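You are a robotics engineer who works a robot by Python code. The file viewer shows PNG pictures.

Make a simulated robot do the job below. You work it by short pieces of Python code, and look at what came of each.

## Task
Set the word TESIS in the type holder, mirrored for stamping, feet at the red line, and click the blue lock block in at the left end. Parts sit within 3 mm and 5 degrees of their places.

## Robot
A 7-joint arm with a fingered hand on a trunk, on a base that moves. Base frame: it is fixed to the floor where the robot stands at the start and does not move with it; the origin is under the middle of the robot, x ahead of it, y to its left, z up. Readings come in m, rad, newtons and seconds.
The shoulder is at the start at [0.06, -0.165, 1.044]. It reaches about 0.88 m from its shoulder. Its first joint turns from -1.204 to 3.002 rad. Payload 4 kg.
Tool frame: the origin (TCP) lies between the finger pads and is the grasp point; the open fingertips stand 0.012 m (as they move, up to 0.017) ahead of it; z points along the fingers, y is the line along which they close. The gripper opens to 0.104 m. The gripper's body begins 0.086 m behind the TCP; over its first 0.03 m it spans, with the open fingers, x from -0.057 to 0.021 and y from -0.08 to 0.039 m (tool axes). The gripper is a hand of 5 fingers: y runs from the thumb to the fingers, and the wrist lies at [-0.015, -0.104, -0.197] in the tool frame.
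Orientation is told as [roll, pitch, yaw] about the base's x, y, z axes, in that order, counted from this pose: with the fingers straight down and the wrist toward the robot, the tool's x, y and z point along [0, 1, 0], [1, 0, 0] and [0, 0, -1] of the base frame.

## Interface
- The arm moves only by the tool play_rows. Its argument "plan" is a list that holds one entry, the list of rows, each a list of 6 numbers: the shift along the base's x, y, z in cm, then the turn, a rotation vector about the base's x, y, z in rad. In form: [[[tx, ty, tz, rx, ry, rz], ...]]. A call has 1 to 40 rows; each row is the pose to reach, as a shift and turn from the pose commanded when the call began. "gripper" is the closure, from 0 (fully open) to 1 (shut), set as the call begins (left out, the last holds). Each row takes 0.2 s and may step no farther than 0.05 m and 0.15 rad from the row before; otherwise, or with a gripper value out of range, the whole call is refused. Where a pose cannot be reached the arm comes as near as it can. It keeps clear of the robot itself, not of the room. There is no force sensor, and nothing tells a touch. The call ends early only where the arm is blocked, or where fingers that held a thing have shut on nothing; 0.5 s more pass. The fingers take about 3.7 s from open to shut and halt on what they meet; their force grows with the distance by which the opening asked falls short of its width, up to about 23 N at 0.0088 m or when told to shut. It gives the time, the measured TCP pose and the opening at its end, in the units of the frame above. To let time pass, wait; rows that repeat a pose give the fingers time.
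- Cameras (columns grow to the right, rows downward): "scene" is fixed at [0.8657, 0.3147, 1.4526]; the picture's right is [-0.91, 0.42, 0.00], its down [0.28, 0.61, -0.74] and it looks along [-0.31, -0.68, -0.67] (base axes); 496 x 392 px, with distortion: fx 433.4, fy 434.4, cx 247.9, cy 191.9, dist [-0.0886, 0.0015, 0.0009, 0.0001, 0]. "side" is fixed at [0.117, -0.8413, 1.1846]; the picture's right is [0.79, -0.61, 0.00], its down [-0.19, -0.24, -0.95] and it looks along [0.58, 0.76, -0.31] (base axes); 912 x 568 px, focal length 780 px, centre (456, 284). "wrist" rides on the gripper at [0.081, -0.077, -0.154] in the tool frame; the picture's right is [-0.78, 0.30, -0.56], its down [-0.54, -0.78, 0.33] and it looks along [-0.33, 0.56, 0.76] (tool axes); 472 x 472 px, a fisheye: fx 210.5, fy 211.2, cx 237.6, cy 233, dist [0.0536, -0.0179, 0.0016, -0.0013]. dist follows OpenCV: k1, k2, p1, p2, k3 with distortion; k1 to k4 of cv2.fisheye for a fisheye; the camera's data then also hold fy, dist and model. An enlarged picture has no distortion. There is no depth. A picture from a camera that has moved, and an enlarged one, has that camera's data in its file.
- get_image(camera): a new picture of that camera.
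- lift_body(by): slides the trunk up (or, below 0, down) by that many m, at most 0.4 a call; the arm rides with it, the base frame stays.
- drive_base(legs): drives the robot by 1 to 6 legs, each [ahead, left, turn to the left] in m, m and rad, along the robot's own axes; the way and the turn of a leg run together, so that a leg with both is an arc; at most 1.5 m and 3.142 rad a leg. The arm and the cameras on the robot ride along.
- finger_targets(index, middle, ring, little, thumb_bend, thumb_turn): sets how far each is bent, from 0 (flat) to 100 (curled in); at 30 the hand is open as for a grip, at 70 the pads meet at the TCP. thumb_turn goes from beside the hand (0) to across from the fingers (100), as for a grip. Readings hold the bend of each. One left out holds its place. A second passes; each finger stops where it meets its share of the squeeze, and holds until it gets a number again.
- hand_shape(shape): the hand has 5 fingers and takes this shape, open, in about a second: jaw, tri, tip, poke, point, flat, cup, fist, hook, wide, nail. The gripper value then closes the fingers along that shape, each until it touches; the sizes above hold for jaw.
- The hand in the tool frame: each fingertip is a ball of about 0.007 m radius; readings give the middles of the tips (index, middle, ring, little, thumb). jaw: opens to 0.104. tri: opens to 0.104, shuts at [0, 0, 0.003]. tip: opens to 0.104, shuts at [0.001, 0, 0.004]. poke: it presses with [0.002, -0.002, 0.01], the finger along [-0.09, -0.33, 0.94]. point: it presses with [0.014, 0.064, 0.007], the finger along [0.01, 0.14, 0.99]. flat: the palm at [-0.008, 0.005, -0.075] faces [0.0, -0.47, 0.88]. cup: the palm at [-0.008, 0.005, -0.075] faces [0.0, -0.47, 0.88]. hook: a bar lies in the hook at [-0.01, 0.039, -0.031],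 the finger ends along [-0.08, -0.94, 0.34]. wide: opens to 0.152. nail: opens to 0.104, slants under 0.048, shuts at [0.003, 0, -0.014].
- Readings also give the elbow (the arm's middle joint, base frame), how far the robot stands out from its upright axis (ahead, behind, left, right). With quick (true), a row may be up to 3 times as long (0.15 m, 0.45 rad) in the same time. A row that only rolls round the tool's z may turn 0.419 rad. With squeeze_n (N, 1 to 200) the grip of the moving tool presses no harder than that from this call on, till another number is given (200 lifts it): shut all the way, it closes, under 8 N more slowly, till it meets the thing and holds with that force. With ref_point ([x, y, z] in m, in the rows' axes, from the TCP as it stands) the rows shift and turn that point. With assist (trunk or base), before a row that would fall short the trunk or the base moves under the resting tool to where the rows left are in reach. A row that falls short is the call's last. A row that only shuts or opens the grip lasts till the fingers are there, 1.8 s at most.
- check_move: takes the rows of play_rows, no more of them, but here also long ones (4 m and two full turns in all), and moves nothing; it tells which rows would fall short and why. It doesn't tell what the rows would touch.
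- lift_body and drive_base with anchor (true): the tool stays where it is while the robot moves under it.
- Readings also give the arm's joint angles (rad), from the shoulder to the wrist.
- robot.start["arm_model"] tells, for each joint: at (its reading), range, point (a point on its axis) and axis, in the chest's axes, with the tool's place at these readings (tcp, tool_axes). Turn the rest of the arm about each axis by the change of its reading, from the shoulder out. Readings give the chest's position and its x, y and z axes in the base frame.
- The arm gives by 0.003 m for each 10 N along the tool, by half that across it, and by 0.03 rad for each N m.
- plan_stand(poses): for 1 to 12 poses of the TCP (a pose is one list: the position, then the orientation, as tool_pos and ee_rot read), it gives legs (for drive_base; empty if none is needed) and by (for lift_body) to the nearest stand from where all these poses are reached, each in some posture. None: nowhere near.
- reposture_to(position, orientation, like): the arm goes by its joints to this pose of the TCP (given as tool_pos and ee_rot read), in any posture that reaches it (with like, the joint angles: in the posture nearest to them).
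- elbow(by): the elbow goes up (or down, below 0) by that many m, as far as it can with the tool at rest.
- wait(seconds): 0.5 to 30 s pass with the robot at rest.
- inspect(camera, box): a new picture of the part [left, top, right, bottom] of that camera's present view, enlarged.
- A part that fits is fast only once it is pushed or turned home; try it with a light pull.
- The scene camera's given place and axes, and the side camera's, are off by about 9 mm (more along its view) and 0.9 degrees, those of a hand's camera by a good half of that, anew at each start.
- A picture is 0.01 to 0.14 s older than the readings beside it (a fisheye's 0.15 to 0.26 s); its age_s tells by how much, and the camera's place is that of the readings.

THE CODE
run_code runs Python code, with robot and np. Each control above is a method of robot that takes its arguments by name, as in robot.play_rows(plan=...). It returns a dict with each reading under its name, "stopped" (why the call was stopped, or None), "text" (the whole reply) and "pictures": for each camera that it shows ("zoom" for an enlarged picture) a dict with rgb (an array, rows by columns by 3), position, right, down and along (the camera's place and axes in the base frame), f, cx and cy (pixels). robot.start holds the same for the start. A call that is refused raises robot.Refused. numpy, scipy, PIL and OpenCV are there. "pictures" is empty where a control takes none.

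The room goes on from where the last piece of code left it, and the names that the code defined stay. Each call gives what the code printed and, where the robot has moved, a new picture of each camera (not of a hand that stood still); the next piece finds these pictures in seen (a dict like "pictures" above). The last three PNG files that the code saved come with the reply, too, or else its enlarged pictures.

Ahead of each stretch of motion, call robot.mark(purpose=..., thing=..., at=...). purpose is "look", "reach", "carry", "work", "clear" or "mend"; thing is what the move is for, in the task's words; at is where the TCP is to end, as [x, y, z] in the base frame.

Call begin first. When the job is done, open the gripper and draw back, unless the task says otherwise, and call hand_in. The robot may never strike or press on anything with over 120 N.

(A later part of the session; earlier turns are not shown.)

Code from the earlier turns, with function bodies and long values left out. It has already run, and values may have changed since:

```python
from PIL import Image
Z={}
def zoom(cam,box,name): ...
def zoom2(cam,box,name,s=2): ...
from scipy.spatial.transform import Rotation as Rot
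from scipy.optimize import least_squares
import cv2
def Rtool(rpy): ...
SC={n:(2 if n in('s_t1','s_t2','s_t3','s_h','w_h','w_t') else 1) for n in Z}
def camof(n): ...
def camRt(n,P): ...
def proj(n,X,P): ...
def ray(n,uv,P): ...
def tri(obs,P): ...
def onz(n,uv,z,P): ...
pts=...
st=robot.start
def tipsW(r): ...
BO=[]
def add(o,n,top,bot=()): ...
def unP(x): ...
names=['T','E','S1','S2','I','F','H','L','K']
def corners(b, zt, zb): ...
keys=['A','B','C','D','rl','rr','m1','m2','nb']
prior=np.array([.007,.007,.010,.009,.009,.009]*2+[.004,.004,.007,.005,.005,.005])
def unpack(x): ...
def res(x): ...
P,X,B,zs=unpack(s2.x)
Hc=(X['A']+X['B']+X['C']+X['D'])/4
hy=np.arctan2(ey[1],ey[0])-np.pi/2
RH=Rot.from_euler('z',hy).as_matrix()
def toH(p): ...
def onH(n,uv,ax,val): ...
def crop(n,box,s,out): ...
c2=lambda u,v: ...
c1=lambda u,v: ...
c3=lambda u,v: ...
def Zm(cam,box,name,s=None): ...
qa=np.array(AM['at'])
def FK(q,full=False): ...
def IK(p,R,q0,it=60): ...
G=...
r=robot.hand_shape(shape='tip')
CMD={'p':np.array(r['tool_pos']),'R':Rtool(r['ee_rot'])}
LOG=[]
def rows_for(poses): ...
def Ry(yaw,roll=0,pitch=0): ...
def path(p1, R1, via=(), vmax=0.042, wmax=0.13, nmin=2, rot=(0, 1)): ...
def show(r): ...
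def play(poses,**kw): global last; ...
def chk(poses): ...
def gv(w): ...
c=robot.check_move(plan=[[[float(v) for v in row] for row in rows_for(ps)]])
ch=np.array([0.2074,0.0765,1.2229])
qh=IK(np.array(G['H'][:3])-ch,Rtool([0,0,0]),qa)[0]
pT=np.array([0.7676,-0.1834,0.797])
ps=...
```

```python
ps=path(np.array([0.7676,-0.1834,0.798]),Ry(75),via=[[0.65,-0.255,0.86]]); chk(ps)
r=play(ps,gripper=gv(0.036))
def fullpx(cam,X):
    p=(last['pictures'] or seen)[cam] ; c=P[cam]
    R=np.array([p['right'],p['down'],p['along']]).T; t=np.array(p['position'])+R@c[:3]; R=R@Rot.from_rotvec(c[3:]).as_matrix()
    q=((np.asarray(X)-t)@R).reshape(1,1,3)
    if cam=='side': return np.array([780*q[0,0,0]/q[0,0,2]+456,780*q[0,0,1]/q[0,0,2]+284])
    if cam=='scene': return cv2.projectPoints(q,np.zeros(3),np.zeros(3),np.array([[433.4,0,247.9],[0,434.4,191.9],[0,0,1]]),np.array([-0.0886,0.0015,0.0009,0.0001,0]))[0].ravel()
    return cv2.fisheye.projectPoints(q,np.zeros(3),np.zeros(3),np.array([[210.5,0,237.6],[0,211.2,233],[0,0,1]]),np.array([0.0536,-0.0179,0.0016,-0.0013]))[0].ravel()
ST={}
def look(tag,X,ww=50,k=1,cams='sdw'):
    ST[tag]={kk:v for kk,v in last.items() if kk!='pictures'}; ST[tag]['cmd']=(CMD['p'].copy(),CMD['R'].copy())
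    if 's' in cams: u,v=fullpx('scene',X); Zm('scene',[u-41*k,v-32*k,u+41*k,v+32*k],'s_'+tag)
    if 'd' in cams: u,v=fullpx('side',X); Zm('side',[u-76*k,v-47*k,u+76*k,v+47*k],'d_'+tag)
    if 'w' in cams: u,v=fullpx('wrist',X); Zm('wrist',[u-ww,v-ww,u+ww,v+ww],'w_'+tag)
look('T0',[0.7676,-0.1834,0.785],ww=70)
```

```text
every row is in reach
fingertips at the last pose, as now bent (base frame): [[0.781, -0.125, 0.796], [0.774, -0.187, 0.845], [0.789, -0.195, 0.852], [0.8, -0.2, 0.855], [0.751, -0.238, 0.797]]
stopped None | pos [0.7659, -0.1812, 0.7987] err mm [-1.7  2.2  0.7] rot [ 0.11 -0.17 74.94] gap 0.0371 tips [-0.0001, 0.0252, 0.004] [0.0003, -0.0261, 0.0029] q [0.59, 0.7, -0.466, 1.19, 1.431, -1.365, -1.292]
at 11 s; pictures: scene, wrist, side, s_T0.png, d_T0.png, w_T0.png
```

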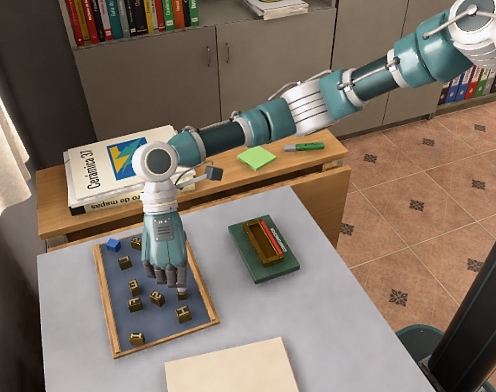

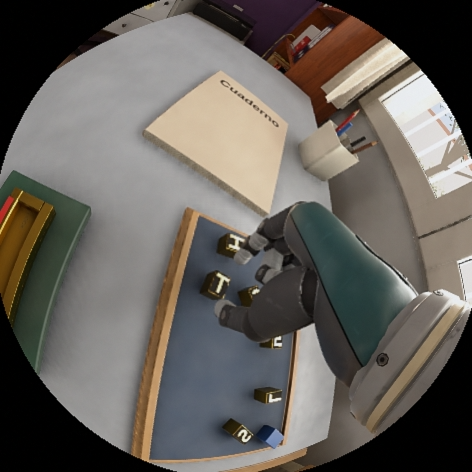

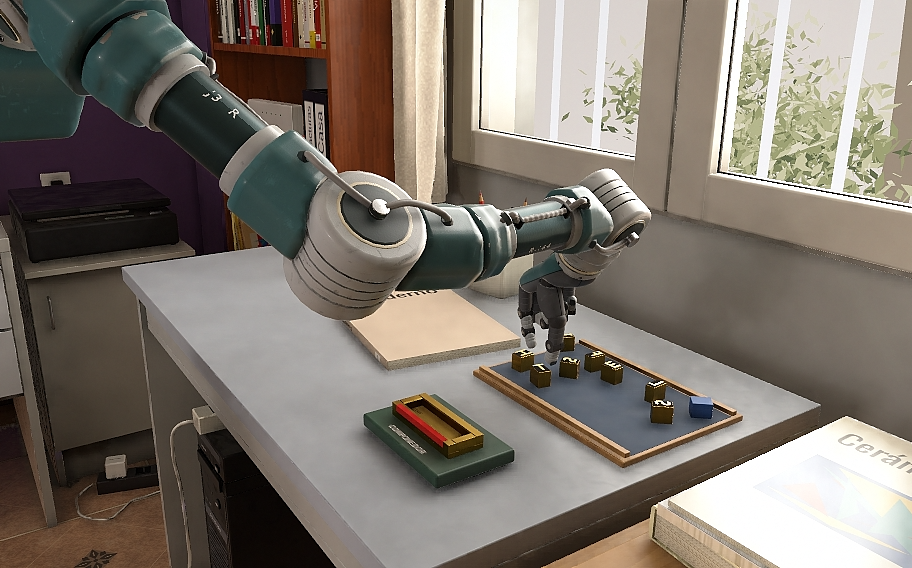

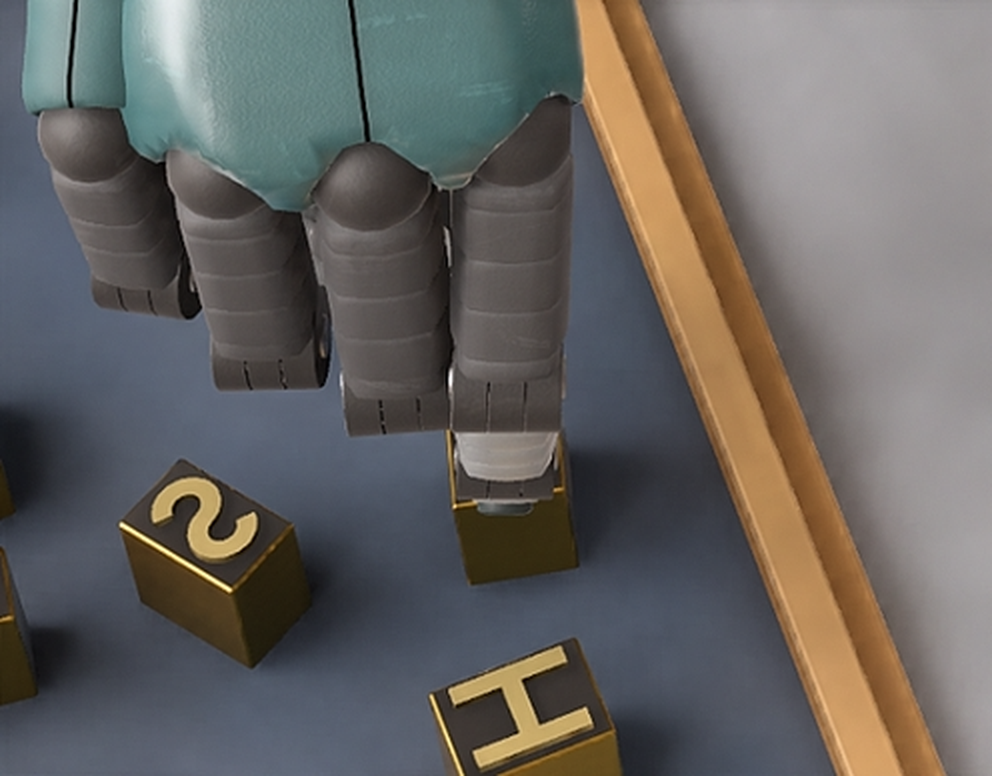

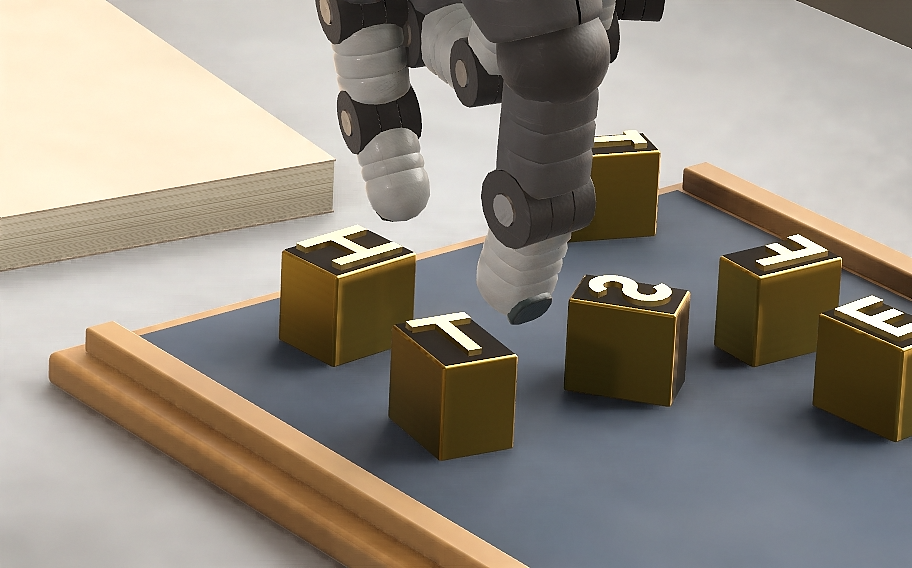

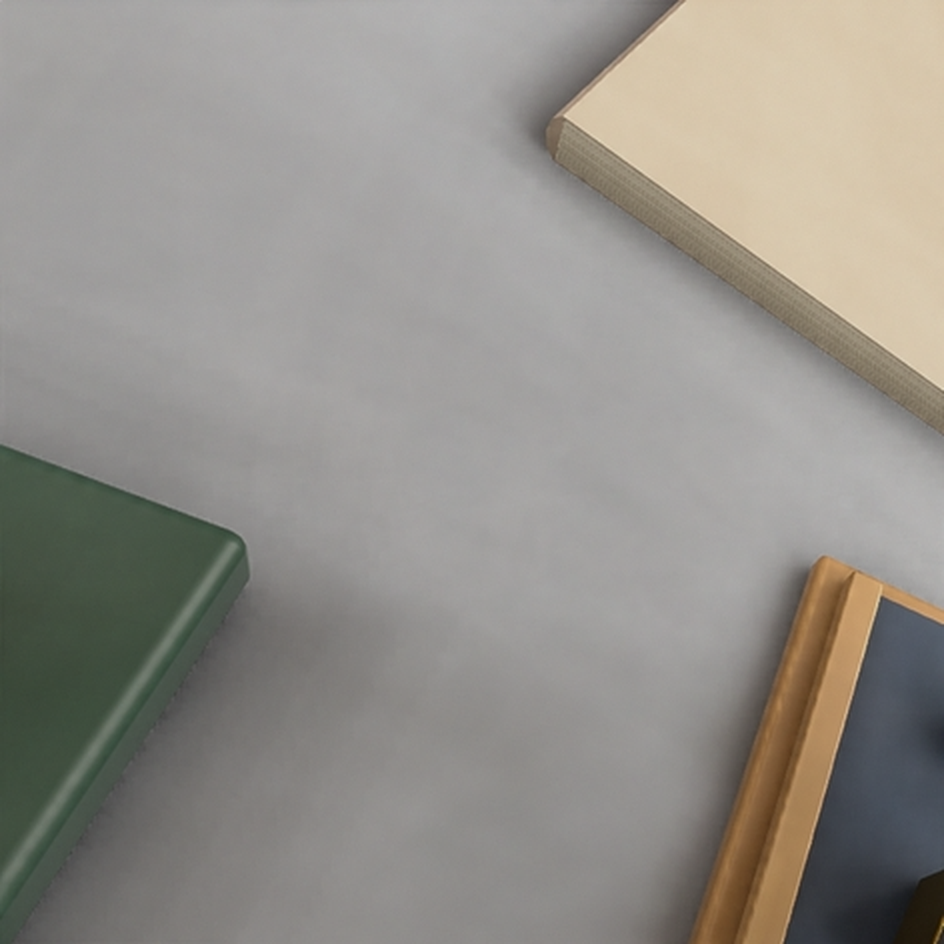

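```python
from PIL import ImageDraw
def look(tag,X,ww=55,k=1,cams='sdw',wc=(232,276)):
    ST[tag]={kk:v for kk,v in last.items() if kk!='pictures'}; ST[tag]['cmd']=(CMD['p'].copy(),CMD['R'].copy())
    if 's' in cams: u,v=fullpx('scene',X); Zm('scene',[u-41*k,v-32*k,u+41*k,v+32*k],'s_'+tag)
    if 'd' in cams: u,v=fullpx('side',X); Zm('side',[u-76*k,v-47*k,u+76*k,v+47*k],'d_'+tag)
    if 'w' in cams: u,v=wc; Zm('wrist',[u-ww,v-ww,u+ww,v+ww],'w_'+tag)
EDG=[(0,1),(1,2),(2,3),(3,0),(4,5),(5,6),(6,7),(7,4),(0,4),(1,5),(2,6),(3,7)]
def img(n):
    im=Image.fromarray(Z[n]['rgb']); k=SC[n]; return im.resize((im.width*k,im.height*k),Image.LANCZOS)
def overlay(n,boxes=(),tips=None,out=None):
    im=img(n); d=ImageDraw.Draw(im)
    for C in boxes:
        uv=proj(n,C,P)
        for a,b in EDG: d.line([*uv[a],*uv[b]],fill=(0,255,0),width=1)
    if tips is not None:
        R,t=camRt(n,P)
        for X in tips:
            uv=proj(n,X,P)[0]; rr=0.007*Z[n]['f']*SC[n]/((X-t)@R)[2]; d.ellipse([uv[0]-rr,uv[1]-rr,uv[0]+rr,uv[1]+rr],outline=(255,0,0))
    im.save(out or n+'_o.png')
look('T0',[0.7676,-0.1834,0.785],cams='w')
tt=tipsW(last)[[0,4]]
bx=[corners(B[o],zs[1],zs[0]) for o in ['T','H','S1']]
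overlay('w_T0',bx,tt); overlay('d_T0',bx,tt)
print(last['text'])
```

```text
t: 10.5
tool_pos: [0.7659, -0.1812, 0.7987]
ee_rot: [0.002, -0.003, 1.308]
finger_gap: 0.0371
shape: tip
bend: [56.0, 93.0, 95.0, 96.0, 56.0, 100.0]
fingertips: [[-0.0001, 0.0252, 0.004], [-0.0089, -0.0038, -0.0465], [-0.0245, -0.0069, -0.0552], [-0.0371, -0.0077, -0.0615], [0.0003, -0.0261, 0.0029]]
joint angles: [0.59, 0.7, -0.466, 1.19, 1.431, -1.365, -1.292]
elbow: [0.4312, -0.295, 1.0126]
joints allow a turn about the tool's z of: [4.712, -1.745]
trunk travel left (down, up): [-0.718, 0.192]
robot x, y, heading: [0.2064, 0.0775, 0.006]
stands out: [0.624, 0.24, 0.24, 0.456]
chest position: [0.2093, 0.0769, 1.2229]
chest axes: [[1.0, 0.0038, -0.0024], [-0.0037, 1.0, 0.0032], [0.0024, -0.0032, 1.0]]
at 11 s; pictures: w_T0.png, w_T0_o.png, d_T0_o.png
```

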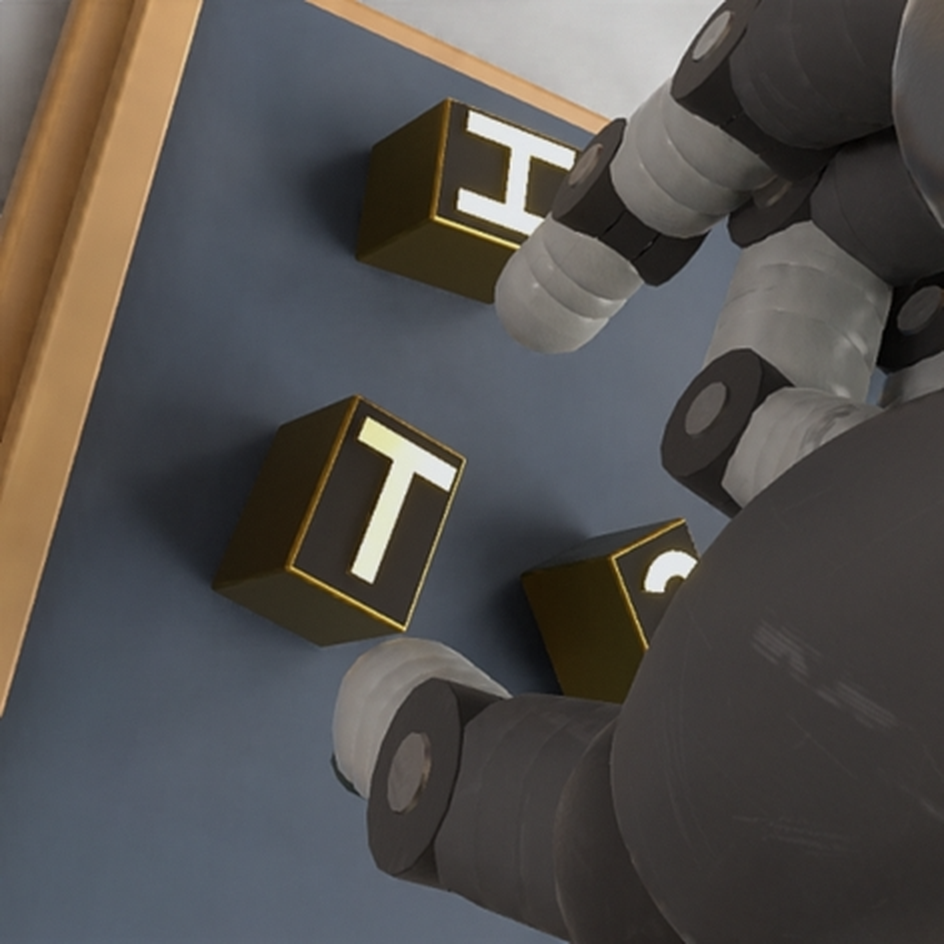

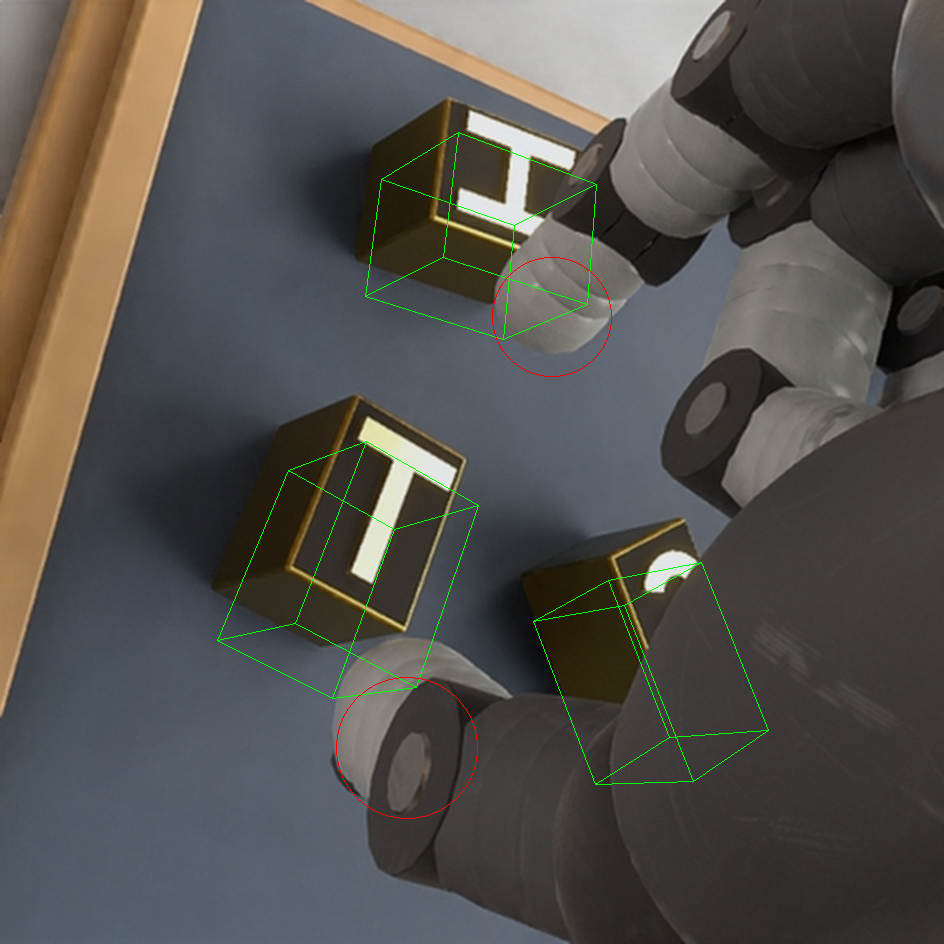

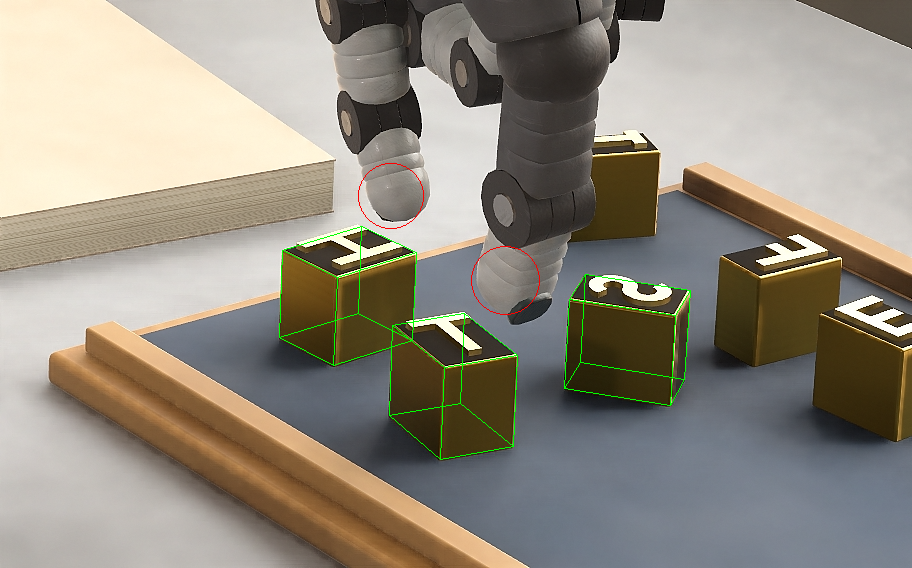

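```python
ST['0']={k:v for k,v in st.items() if k!='pictures'}
STA={'w_h':'0','w_t':'0','w_hand':'0','d_hand':'0','s_hand':'0','w_base':'0'}
def sta(n): return STA.get(n,n[2:])
def camRt(n,P):
    p=Z[n]; c=P[camof(n)]
    if 'R' not in p:
        R=np.array([p['right'],p['down'],p['along']]).T; u,s_,vt=np.linalg.svd(R); p['R']=u@vt
    R=p['R']; t=np.array(p['position'])+R@c[:3]; R=R@cv2.Rodrigues(np.array(c[3:]))[0]
    if n[0]=='w' and sta(n) in P:
        e=P[sta(n)]; o=np.array(ST[sta(n)]['tool_pos']); dR=cv2.Rodrigues(np.array(e[3:]))[0]
        t=o+e[:3]+dR@(t-o); R=dR@R
    return R,t
def toolT(s_,P):
    e=P.get(s_,np.zeros(6)); return cv2.Rodrigues(np.array(e[3:]))[0]@Rtool(ST[s_]['ee_rot']),np.array(ST[s_]['tool_pos'])+e[:3]
def tipP(s_,i,P):
    R,t=toolT(s_,P); return t+R@np.array(ST[s_]['fingertips'][i])
TIP=[('d_hand',4,(122,407),8),('d_hand',0,(708,297),8),('d_hand',1,(758,322),8),('d_hand',2,(808,320),8),('d_hand',3,(843,240),8),
('s_hand',4,(793,549),8),('s_hand',0,(299,690),8),('w_hand',4,(213,732),15),('w_hand',0,(381,180),8),('w_hand',1,(432,215),8),('w_hand',2,(491,245),8),
('w_T0',0,(552,296),8),('w_T0',4,(402,708),10),('d_T0',0,(397,190),5),('d_T0',4,(513,279),6)]
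def addA(o,n,top,bot=(),off=(0,0)):
    for t,L in ((1,top),(0,bot)):
        for uv in L:
            C=corners(B[o],zs[2] if o=='K' else zs[1],zs[0]); d=np.linalg.norm(proj(n,C,P)+off-uv,axis=1); d[slice(0,4) if t else slice(4,8)]=1e9
            BO.append([o,n,uv,t,int(d.argmin())])
addA('T','w_T0',[(357,396),(465,460),(405,630),(289,568)],[(280,427),(213,587),(322,646)],(-10,-48))
addA('H','w_T0',[(448,98),(435,217)],[(373,147),(357,259)],(-10,-35))
addA('S1','w_T0',[(611,556),(683,519)],[(522,576)],(-12,-45))
stations=['0','T0']
def bundle(sp=0.001,sr=0.002):
    global P,X,B,zs
    ns=len(stations)
    def unpack(x):
        P=unP(x); j=18
        for s_ in stations: P[s_]=x[j:j+6]; j+=6
        X={k:x[j+3*i:j+3+3*i] for i,k in enumerate(keys)}; j+=3*len(keys)
        return P,X,{o:x[j+5*i:j+5*i+5] for i,o in enumerate(names)},x[-3:]
    def res(x,rep=False):
        P,X,Bb,(zb,zt,zk)=unpack(x); r=list(x[:18]/prior)
        for s_ in stations: r+=list(P[s_]/np.array([sp]*3+[sr]*3))
        for a,b in [('m1','m2'),('A','B'),('A','C'),('A','D')]: r.append((X[a][2]-X[b][2])/.0001)
        O={}
        for k in keys:
            for n,uv in pts[k]: O.setdefault(n,[]).append((X[k],uv,1.5,k))
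        for n,i,uv,sg in TIP: O.setdefault(n,[]).append((tipP(sta(n),i,P),uv,sg,'tip%d'%i))
        CC={o:corners(Bb[o],zk if o=='K' else zt,zb) for o in names}
        for o,n,uv,t,i in BO: O.setdefault(n,[]).append((CC[o][i],uv,1.5,o))
        for n,L in O.items():
            e=proj(n,np.array([l[0] for l in L]),P)-np.array([l[1] for l in L]); w=np.array([l[2] for l in L])[:,None]
            r+=list((e/w).ravel())
            if rep:
                bad=[(l[3],ee.round(1).tolist()) for l,ee in zip(L,e) if np.abs(ee).max()>3]
                if bad: print(n,bad)
        return np.array(r)
    x0=np.concatenate([P['scene'],P['side'],P['wrist']]+[P.get(s_,np.zeros(6)) for s_ in stations]+[X[k] for k in keys]+[B[o] for o in names]+[zs])
    s=least_squares(res,x0,x_scale=0.001,loss='soft_l1',f_scale=2)
    P,X,B,zs=unpack(s.x); res(s.x,True); print(s.cost,zs)
    for k in P: print(k,P[k]*1000)
    global Hc,hy,RH
    Hc=(X['A']+X['B']+X['C']+X['D'])/4; ey=(X['A']+X['B']-X['C']-X['D'])/2
    hy=np.arctan2(ey[1],ey[0])-np.pi/2; RH=Rot.from_euler('z',hy).as_matrix(); print('holder',Hc,np.degrees(hy),np.linalg.norm(ey))
bundle()
for o in names: print(o,B[o][:2],np.degrees(B[o][2]).round(1),B[o][3:]*1000)
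print(toolT('T0',P))
```

```text
w_t [('T', [-1.1, 3.6])]
d_hand [('tip4', [9.1, -4.8]), ('tip0', [5.3, -4.7]), ('tip1', [2.6, -9.5]), ('tip2', [0.9, -3.2]), ('tip3', [-5.2, -3.7])]
s_hand [('tip4', [-8.9, 8.8]), ('tip0', [-2.0, 6.4])]
w_hand [('tip4', [3.6, -20.4]), ('tip0', [-6.8, -5.5]), ('tip1', [-5.8, -5.1]), ('tip2', [-5.7, -3.8])]
w_T0 [('tip0', [-5.4, 3.3]), ('tip4', [-0.2, 10.0])]
d_T0 [('tip0', [7.8, 1.0]), ('tip4', [4.8, -3.6])]
53.83440736960192 [0.7478 0.7692 0.7672]
scene [10.3913 -3.1733 -5.0003 -2.8424  0.5834 13.4999]
side [  7.2596   3.7117   1.0889  -3.3071  -1.1069 -10.3845]
wrist [ 2.7045 -4.6139  5.391   4.1507 -0.7808 -7.4551]
0 [-0.1977  0.5758 -0.2076  0.4385  0.4402  0.1254]
T0 [ 0.2586 -0.5498  0.2012  0.0132 -0.5541  0.454 ]
holder [ 0.5741 -0.2189  0.7753] -3.6019340480473225 0.118163872643798
T [ 0.768 -0.18 ] -104.7 [23.3307 17.3907]
E [ 0.8501 -0.228 ] 91.1 [23.3946 15.5868]
S1 [ 0.8157 -0.1849] 122.2 [23.4582 14.6267]
S2 [ 0.8138 -0.338 ] 135.2 [23.6433 14.741 ]
I [ 0.874  -0.1182] 154.7 [23.797  11.5769]
F [ 0.8585 -0.1896] 172.6 [23.6194 13.8101]
H [ 0.782  -0.1306] 180.0 [23.5965 18.2748]
L [ 0.8517 -0.2976] -178.2 [23.7127 12.89  ]
K [ 0.8628 -0.3565] -45.1 [23.6416 19.5871]
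(array([[-0.9658,  0.2593, -0.0006],
       [ 0.2593,  0.9658,  0.0034],
       [ 0.0015,  0.0032, -1.    ]]), array([ 0.7662, -0.1817,  0.7989]))
at 11 s; pictures: none, as the robot has not moved
```

```python
def goto_rel(tag,target,R=None,**kw):
    Rt,t=toolT(tag,P); cp,cR=ST[tag]['cmd']
    return np.array(target)+(cp-t),(CMD['R'] if R is None else R@Rt.T@cR)
p,R=goto_rel('T0',[0.7681,-0.1796,zs[1]-0.001],Ry(75.3))
robot.mark(purpose='reach',thing='letter T',at=[0.768,-0.18,0.768])
r=play(path(p,R,via=[p+[0,0,0.018]],vmax=0.012))
look('T1',[0.768,-0.18,0.77],ww=45)
```

```text
stopped None | pos [0.7687, -0.1787, 0.7691] err mm [-0.8414  2.5502  1.7901] rot [-0.17  0.4  75.46] gap 0.0371 tips [-0.0001, 0.0252, 0.004] [0.0003, -0.0261, 0.0029] q [0.59, 0.656, -0.483, 1.105, 1.41, -1.328, -1.36]
at 12 s; pictures: scene, wrist, side, s_T1.png, d_T1.png, w_T1.png
```

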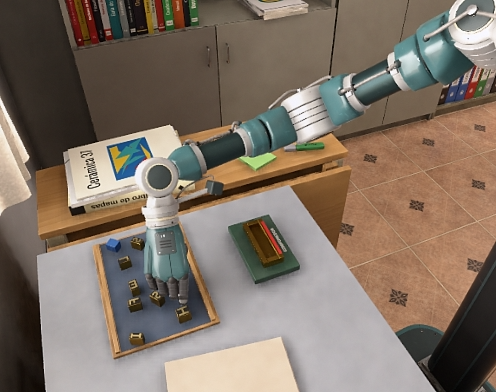

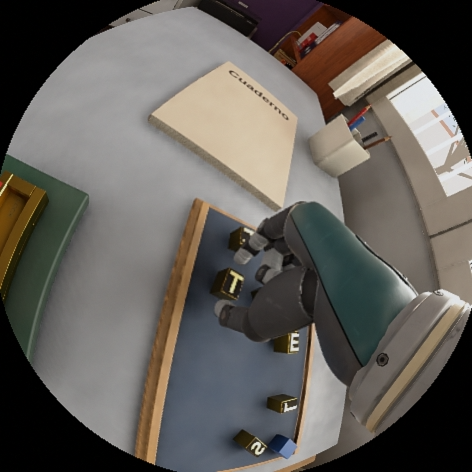

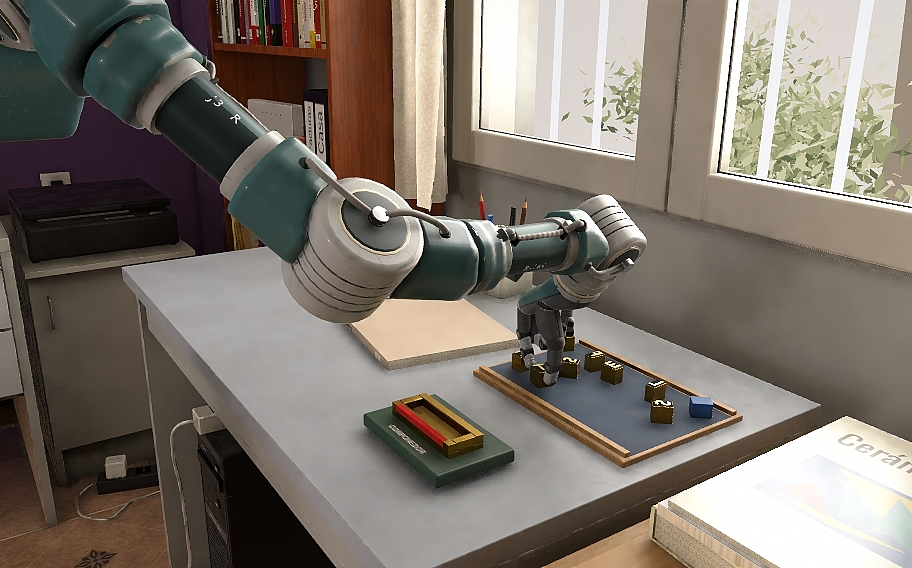

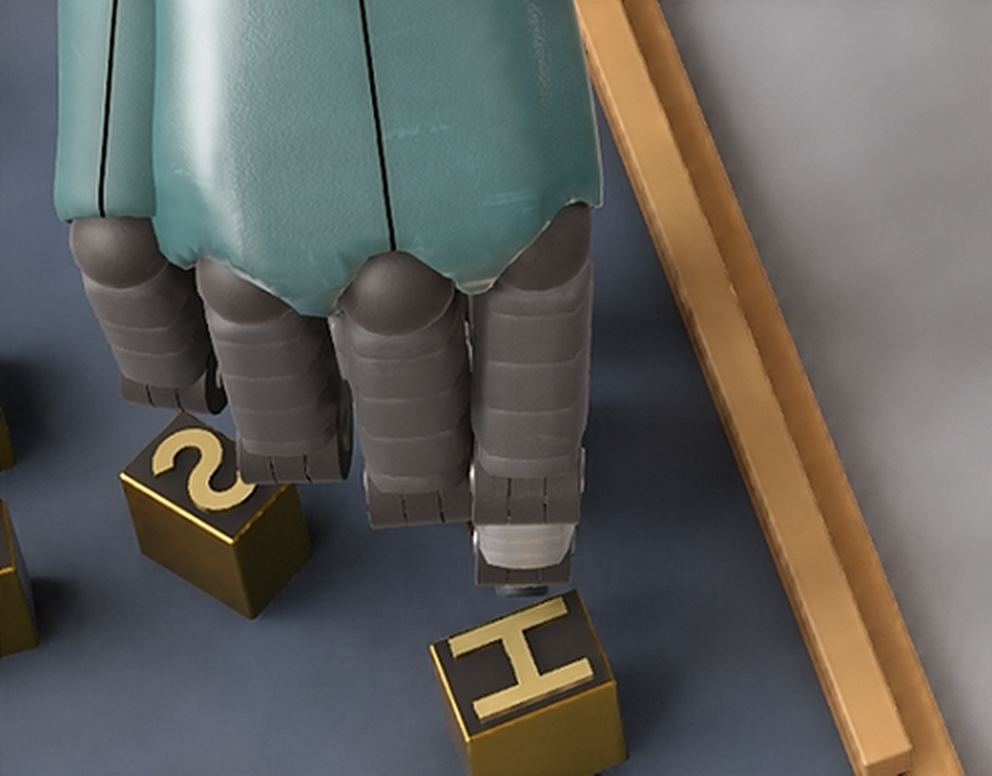

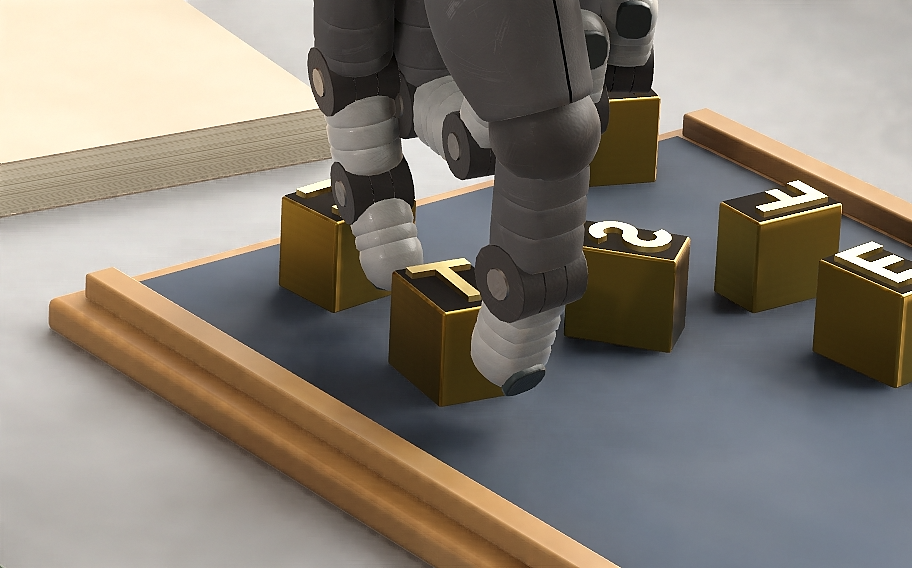

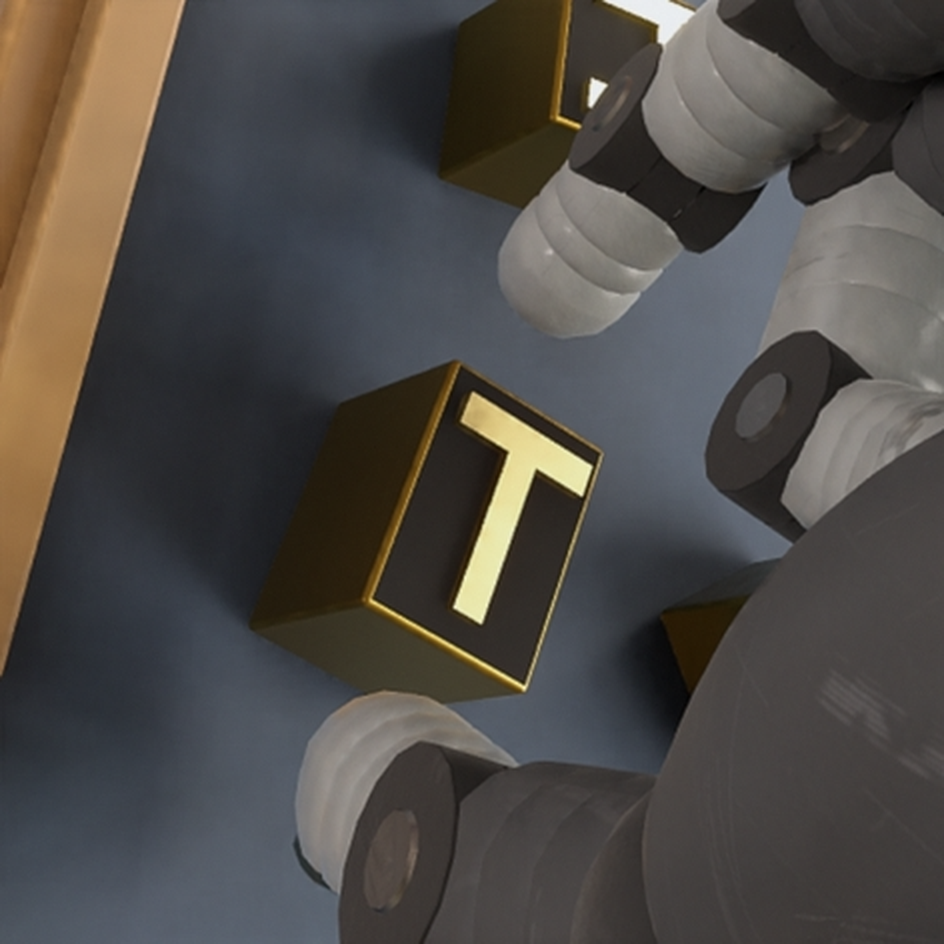

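```python
addA('T','w_T1',[(457,361),(603,453),(526,690),(368,601)],[(338,406),(250,628)])
addA('H','w_T1',[(555,120)],[(441,177),(459,24)])
TIP+=[('d_T1',4,(506,350),6),('d_T1',0,(391,260),5)]
stations.append('T1'); bundle()
def inTool(tag,o):
    R,t=toolT(tag,P); top=np.r_[B[o][:2],zs[2] if o=='K' else zs[1]]; a=np.array([np.cos(B[o][2]),np.sin(B[o][2]),0])@R
    print(o,'top centre in tool mm',(top-t)@R*1000,'yaw off',np.degrees(np.arctan(a[0]/a[1])))
inTool('T1','T')
```

```text
w_t [('T', [-1.2, 3.8])]
d_hand [('tip4', [8.8, -3.8]), ('tip0', [5.1, -3.4]), ('tip1', [2.5, -8.2]), ('tip3', [-4.9, -2.6])]
s_hand [('tip4', [-8.6, 8.7]), ('tip0', [-1.3, 7.2])]
w_hand [('tip4', [3.9, -22.0]), ('tip0', [-8.3, -3.4]), ('tip1', [-7.6, -3.3]), ('tip2', [-7.9, -2.3])]
w_T0 [('tip0', [-7.7, 5.9]), ('tip4', [-1.0, 9.8])]
d_T0 [('tip0', [8.7, 5.7]), ('tip4', [6.0, 1.1])]
d_T1 [('tip4', [-2.6, -12.9]), ('tip0', [-0.7, -9.5])]
66.8186665074279 [0.7479 0.7693 0.7673]
scene [ 9.1925 -3.8174 -4.8297 -3.3441  1.45   14.169 ]
side [  6.6993   3.7289   1.2158  -3.2843   0.182  -10.1329]
wrist [ 2.5775 -5.2186  3.993   3.4849  1.1906 -7.0268]
0 [-0.19    0.4095 -0.3601 -0.1103  1.3944  0.1576]
T0 [ 1.2159 -0.9345 -1.0097 -0.7786 -0.2825  0.4869]
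T1 [-0.8632  0.491   1.5849  2.2325 -0.3188 -0.2078]
holder [ 0.5745 -0.2192  0.7754] -3.654557636222974 0.11817284822451696
T top centre in tool mm [-1.0964 -2.1692  1.3989] yaw off -0.058087865819056374
at 12 s; pictures: none, as the robot has not moved
```

```python
a=Z['w_T1']; look('T1b',[0.768,-0.18,0.77],ww=45); b=Z['w_T1b']
print({k:v for k,v in a.items() if k not in('rgb','R')}); print({k:v for k,v in b.items() if k not in('rgb','R')})
for c in 'sdw':
    g=lambda n:cv2.cvtColor(Z[n]['rgb'],cv2.COLOR_RGB2GRAY).astype(np.float32)
    print(c,np.abs(g(c+'_T1')-g(c+'_T1b')).mean())
print(Z['w_T0']['f'],Z['w_T0']['cx'],Z['w_T0']['cy'],Z['w_T0']['age_s'])
rr=robot.get_image(camera='side'); print(rr['text'])
bx=[corners(B[o],zs[1],zs[0]) for o in ['T','H','S1']]
overlay('w_T1b',bx,[tipP('T1',i,P) for i in (0,4)]);overlay('d_T1b',bx,[tipP('T1',i,P) for i in (0,4)])
```

```text
{'position': array([ 0.6703, -0.2303,  0.9232]), 'right': array([0.8241, 0.0962, 0.5582]), 'down': array([ 0.3233, -0.8891, -0.3241]), 'along': array([ 0.465 ,  0.4475, -0.7638]), 'f': 1034.4, 'cx': 266.0, 'cy': 10.0, 'age_s': 0.208}
{'position': array([ 0.6703, -0.2303,  0.9232]), 'right': array([0.8241, 0.0962, 0.5582]), 'down': array([ 0.3233, -0.8891, -0.3241]), 'along': array([ 0.465 ,  0.4475, -0.7638]), 'f': 1034.4, 'cx': 266.0, 'cy': 10.0, 'age_s': 0.208}
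s 10.3705
d 8.684954
w 3.9248645
828.8 261.0 49.7 0.206
taken
at 12 s; pictures: w_T1b.png, w_T1b_o.png, d_T1b_o.png
```

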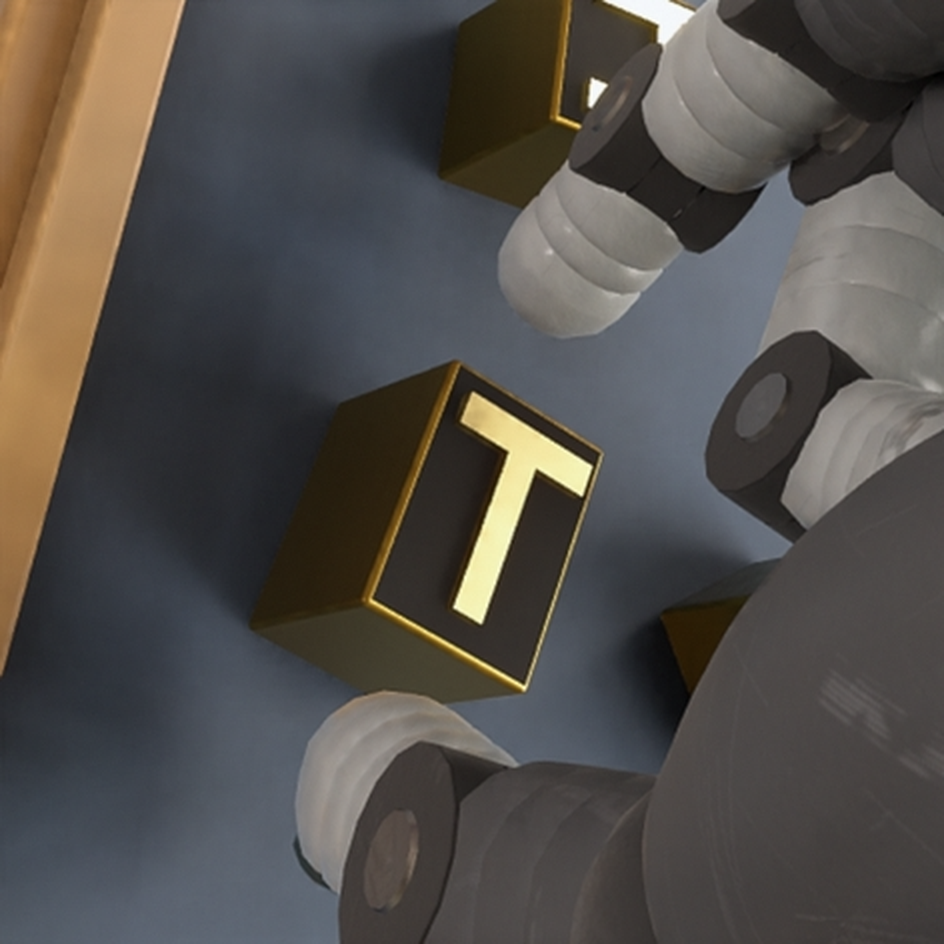

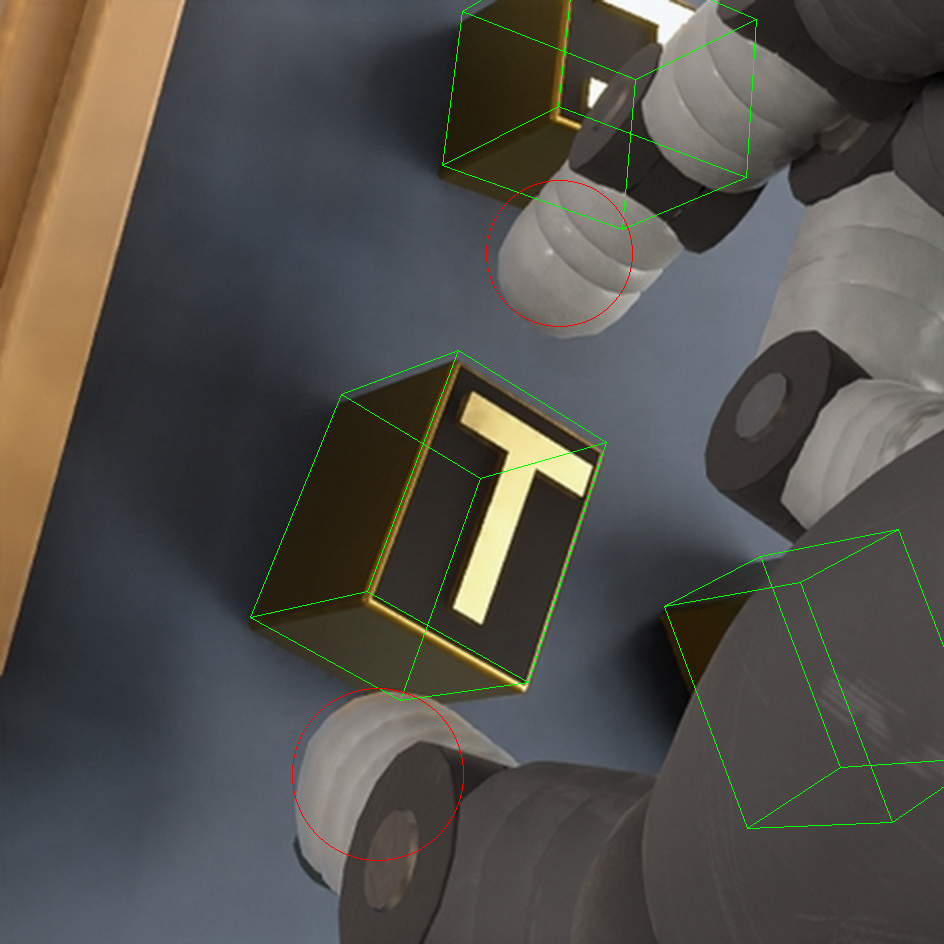

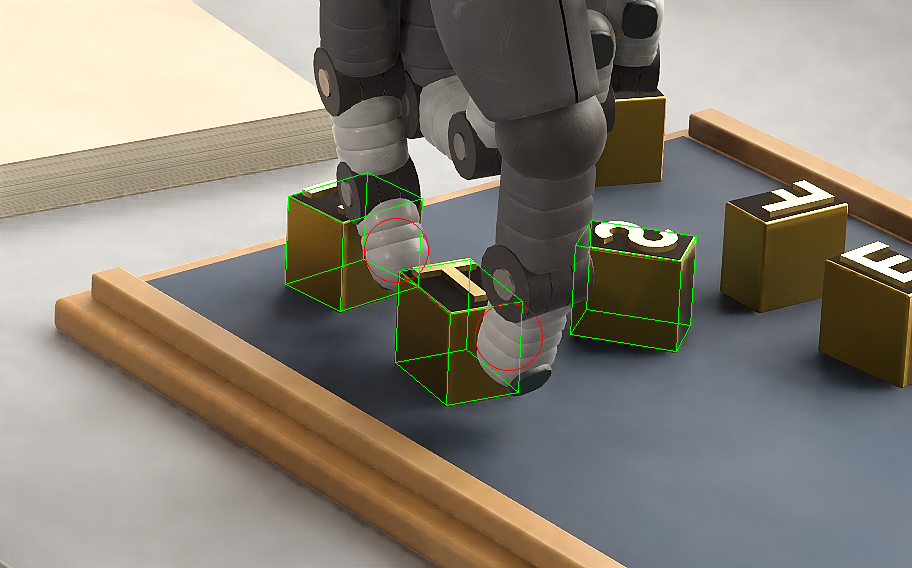

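```python
print(last['t'])
def rest(s_=0.5):
    global last
    last=robot.wait(seconds=s_); show(last)
rest(); print(last['t'])
look('T1c',[0.768,-0.18,0.77],ww=45)
for c in 'sdw':
    A_,B_=g(c+'_T1b'),g(c+'_T1c'); print(c,np.abs(A_-B_).mean())
print(cv2.phaseCorrelate(A_[170:350,120:310],B_[170:350,120:310],cv2.createHanningWindow((190,180),cv2.CV_32F)))
import os
for c in 'sd': os.remove(c+'_T1c.png')
```

```text
11.6
stopped None | pos [0.7687, -0.1793, 0.7672] err mm [-0.8414  1.9502 -0.1099] rot [-0.29  0.34 75.57] gap 0.0371 tips [-0.0001, 0.0252, 0.004] [0.0003, -0.0261, 0.0029] q [0.59, 0.656, -0.483, 1.103, 1.41, -1.326, -1.363]
12.1
s 2.3410895
d 2.3491533
w 12.233567
((10.564454906662093, -0.9172797068455196), 0.7927863867194564)
at 12 s; pictures: scene, wrist, side, w_T1c.png
```

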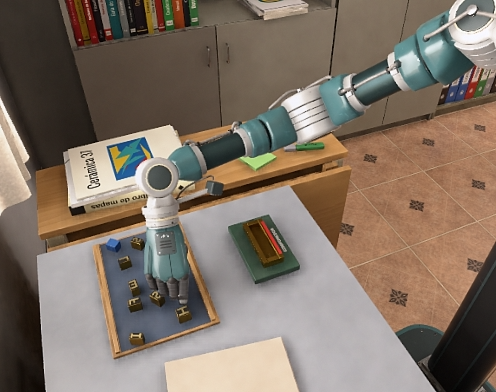

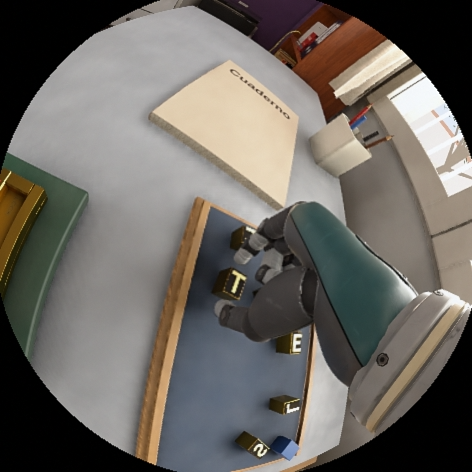

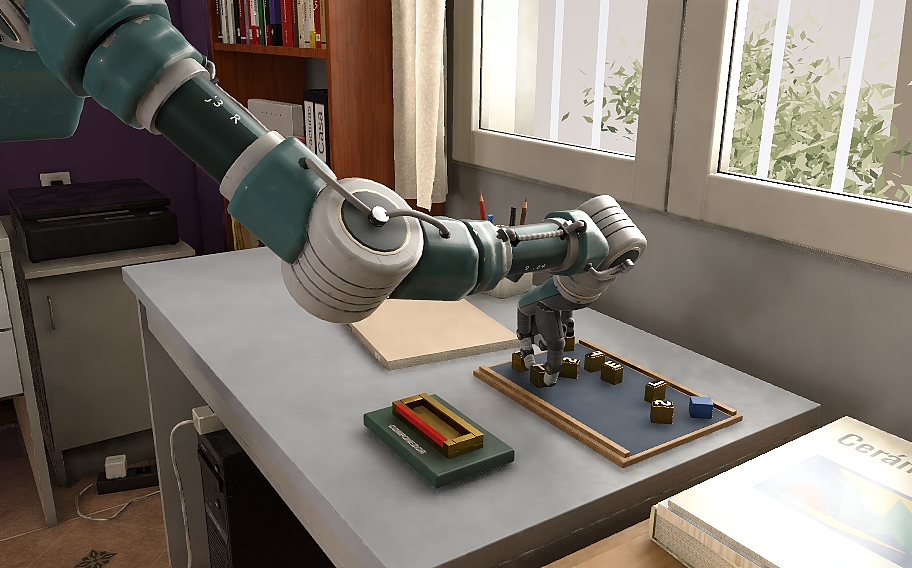

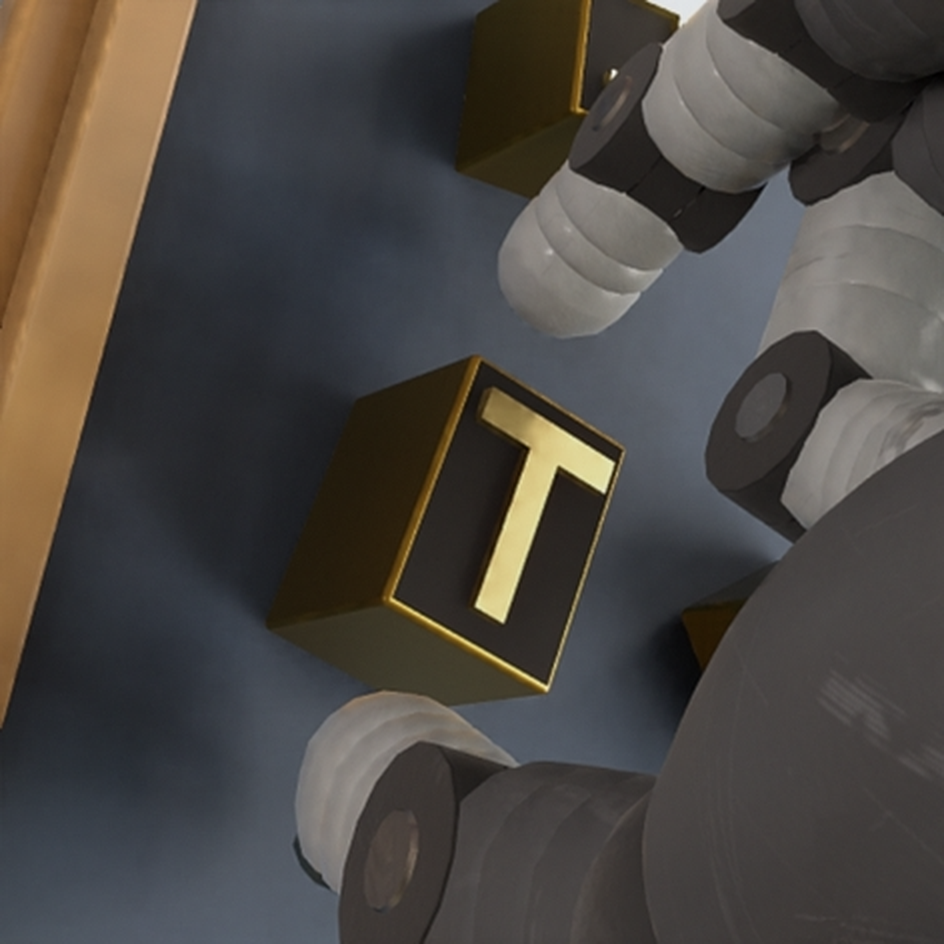

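```python
BO[:]=[b for b in BO if b[1] not in('w_T0','w_T1')]
TIP[:]=[t for t in TIP if t[0] not in('d_T0','d_T1')]
STA['d_T1']='T1c'; TIP+=[('d_T1',4,(506,350),6),('d_T1',0,(391,260),5)]
addA('T','w_T1c',[(476,355),(626,449),(549,690),(387,599)],[(356,400),(267,627)])
addA('H','w_T1c',[(573,110)],[(456,169),(475,14)])
stations[:]=['0','T1c']; bundle(0.0006,0.003); inTool('T1c','T')
for o in names: print(o,B[o][:2],np.degrees(B[o][2]).round(1),B[o][3:]*1000)
```

```text
w_t [('T', [-1.3, 3.5])]
d_hand [('tip4', [9.3, -4.8]), ('tip0', [4.6, -4.3]), ('tip1', [2.0, -9.2]), ('tip2', [0.6, -3.1]), ('tip3', [-5.2, -3.7])]
s_hand [('tip4', [-8.8, 5.4]), ('tip0', [-1.0, 4.9])]
w_hand [('tip4', [5.8, -19.6]), ('tip0', [-7.5, -3.6]), ('tip1', [-6.6, -3.6]), ('tip2', [-6.7, -2.6])]
w_T0 [('tip0', [-5.7, 6.6]), ('tip4', [1.9, 12.6])]
48.381404221444484 [0.7472 0.7685 0.7666]
scene [ 8.6796 -3.6086 -4.4296 -3.3254  1.6125 14.6977]
side [ 6.8928  3.7861  0.4515 -3.8668  0.6027 -9.5543]
wrist [ 2.4572 -5.4406  4.5999  2.4733  0.8959 -4.393 ]
0 [-0.1255  0.0349 -0.3586 -0.7512  2.3265  1.4678]
T1c [ 0.1453 -0.0198  0.3547  1.9569 -0.2299 -1.2774]
holder [ 0.5747 -0.2197  0.7747] -3.6900996234274914 0.11821116419570171
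T top centre in tool mm [-0.3713 -1.9294 -0.9835] yaw off -0.13151832912541822
T [ 0.7687 -0.1813] -104.6 [23.3552 17.5257]
E [ 0.8507 -0.2295] 91.0 [23.4102 15.596 ]
S1 [ 0.8164 -0.1862] 122.2 [23.5013 14.8161]
S2 [ 0.8143 -0.3394] 135.1 [23.6586 14.7443]
I [ 0.8749 -0.1196] 154.6 [23.8129 11.5954]
F [ 0.8592 -0.191 ] 172.5 [23.6363 13.8234]
H [ 0.7827 -0.1319] 179.8 [23.6544 18.3636]
L [ 0.8523 -0.2991] -178.3 [23.7234 12.9003]
K [ 0.8632 -0.358 ] -45.2 [23.6564 19.5889]
at 12 s; pictures: none, as the robot has not moved
```

```python
p=CMD['p']+CMD['R']@np.array([-0.0003,-0.0013,0])
r=play([(p,CMD['R'])]*2,gripper=1.0,squeeze_n=8)
print(r['text'])
look('T2',[0.768,-0.18,0.77],ww=45,cams='dw')
```

```text
stopped None | pos [0.7689, -0.1798, 0.7675] err mm [-0.6024  2.7838  0.1856] rot [-0.29  0.34 75.57] gap 0.0226 tips [0.0005, 0.0207, 0.004] [0.0001, -0.0168, 0.0041] q [0.59, 0.656, -0.482, 1.101, 1.41, -1.328, -1.363]
t: 13.0
tool_pos: [0.7689, -0.1798, 0.7675]
ee_rot: [-0.005, 0.006, 1.319]
finger_gap: 0.0226
shape: tip
bend: [60.0, 93.0, 95.0, 96.0, 64.0, 100.0]
fingertips: [[0.0005, 0.0207, 0.004], [-0.0089, -0.0038, -0.0465], [-0.0245, -0.0069, -0.0552], [-0.0371, -0.0077, -0.0615], [0.0001, -0.0168, 0.0041]]
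joint angles: [0.59, 0.656, -0.482, 1.101, 1.41, -1.328, -1.363]
elbow: [0.4351, -0.2837, 1.0042]
joints allow a turn about the tool's z of: [4.363, -1.047]
trunk travel left (down, up): [-0.718, 0.192]
robot x, y, heading: [0.2064, 0.0775, 0.006]
stands out: [0.627, 0.24, 0.24, 0.445]
chest position: [0.2093, 0.0769, 1.2229]
chest axes: [[1.0, 0.0037, -0.0025], [-0.0037, 1.0, 0.0031], [0.0025, -0.0031, 1.0]]
at 13 s; pictures: scene, wrist, side, d_T2.png, w_T2.png
```

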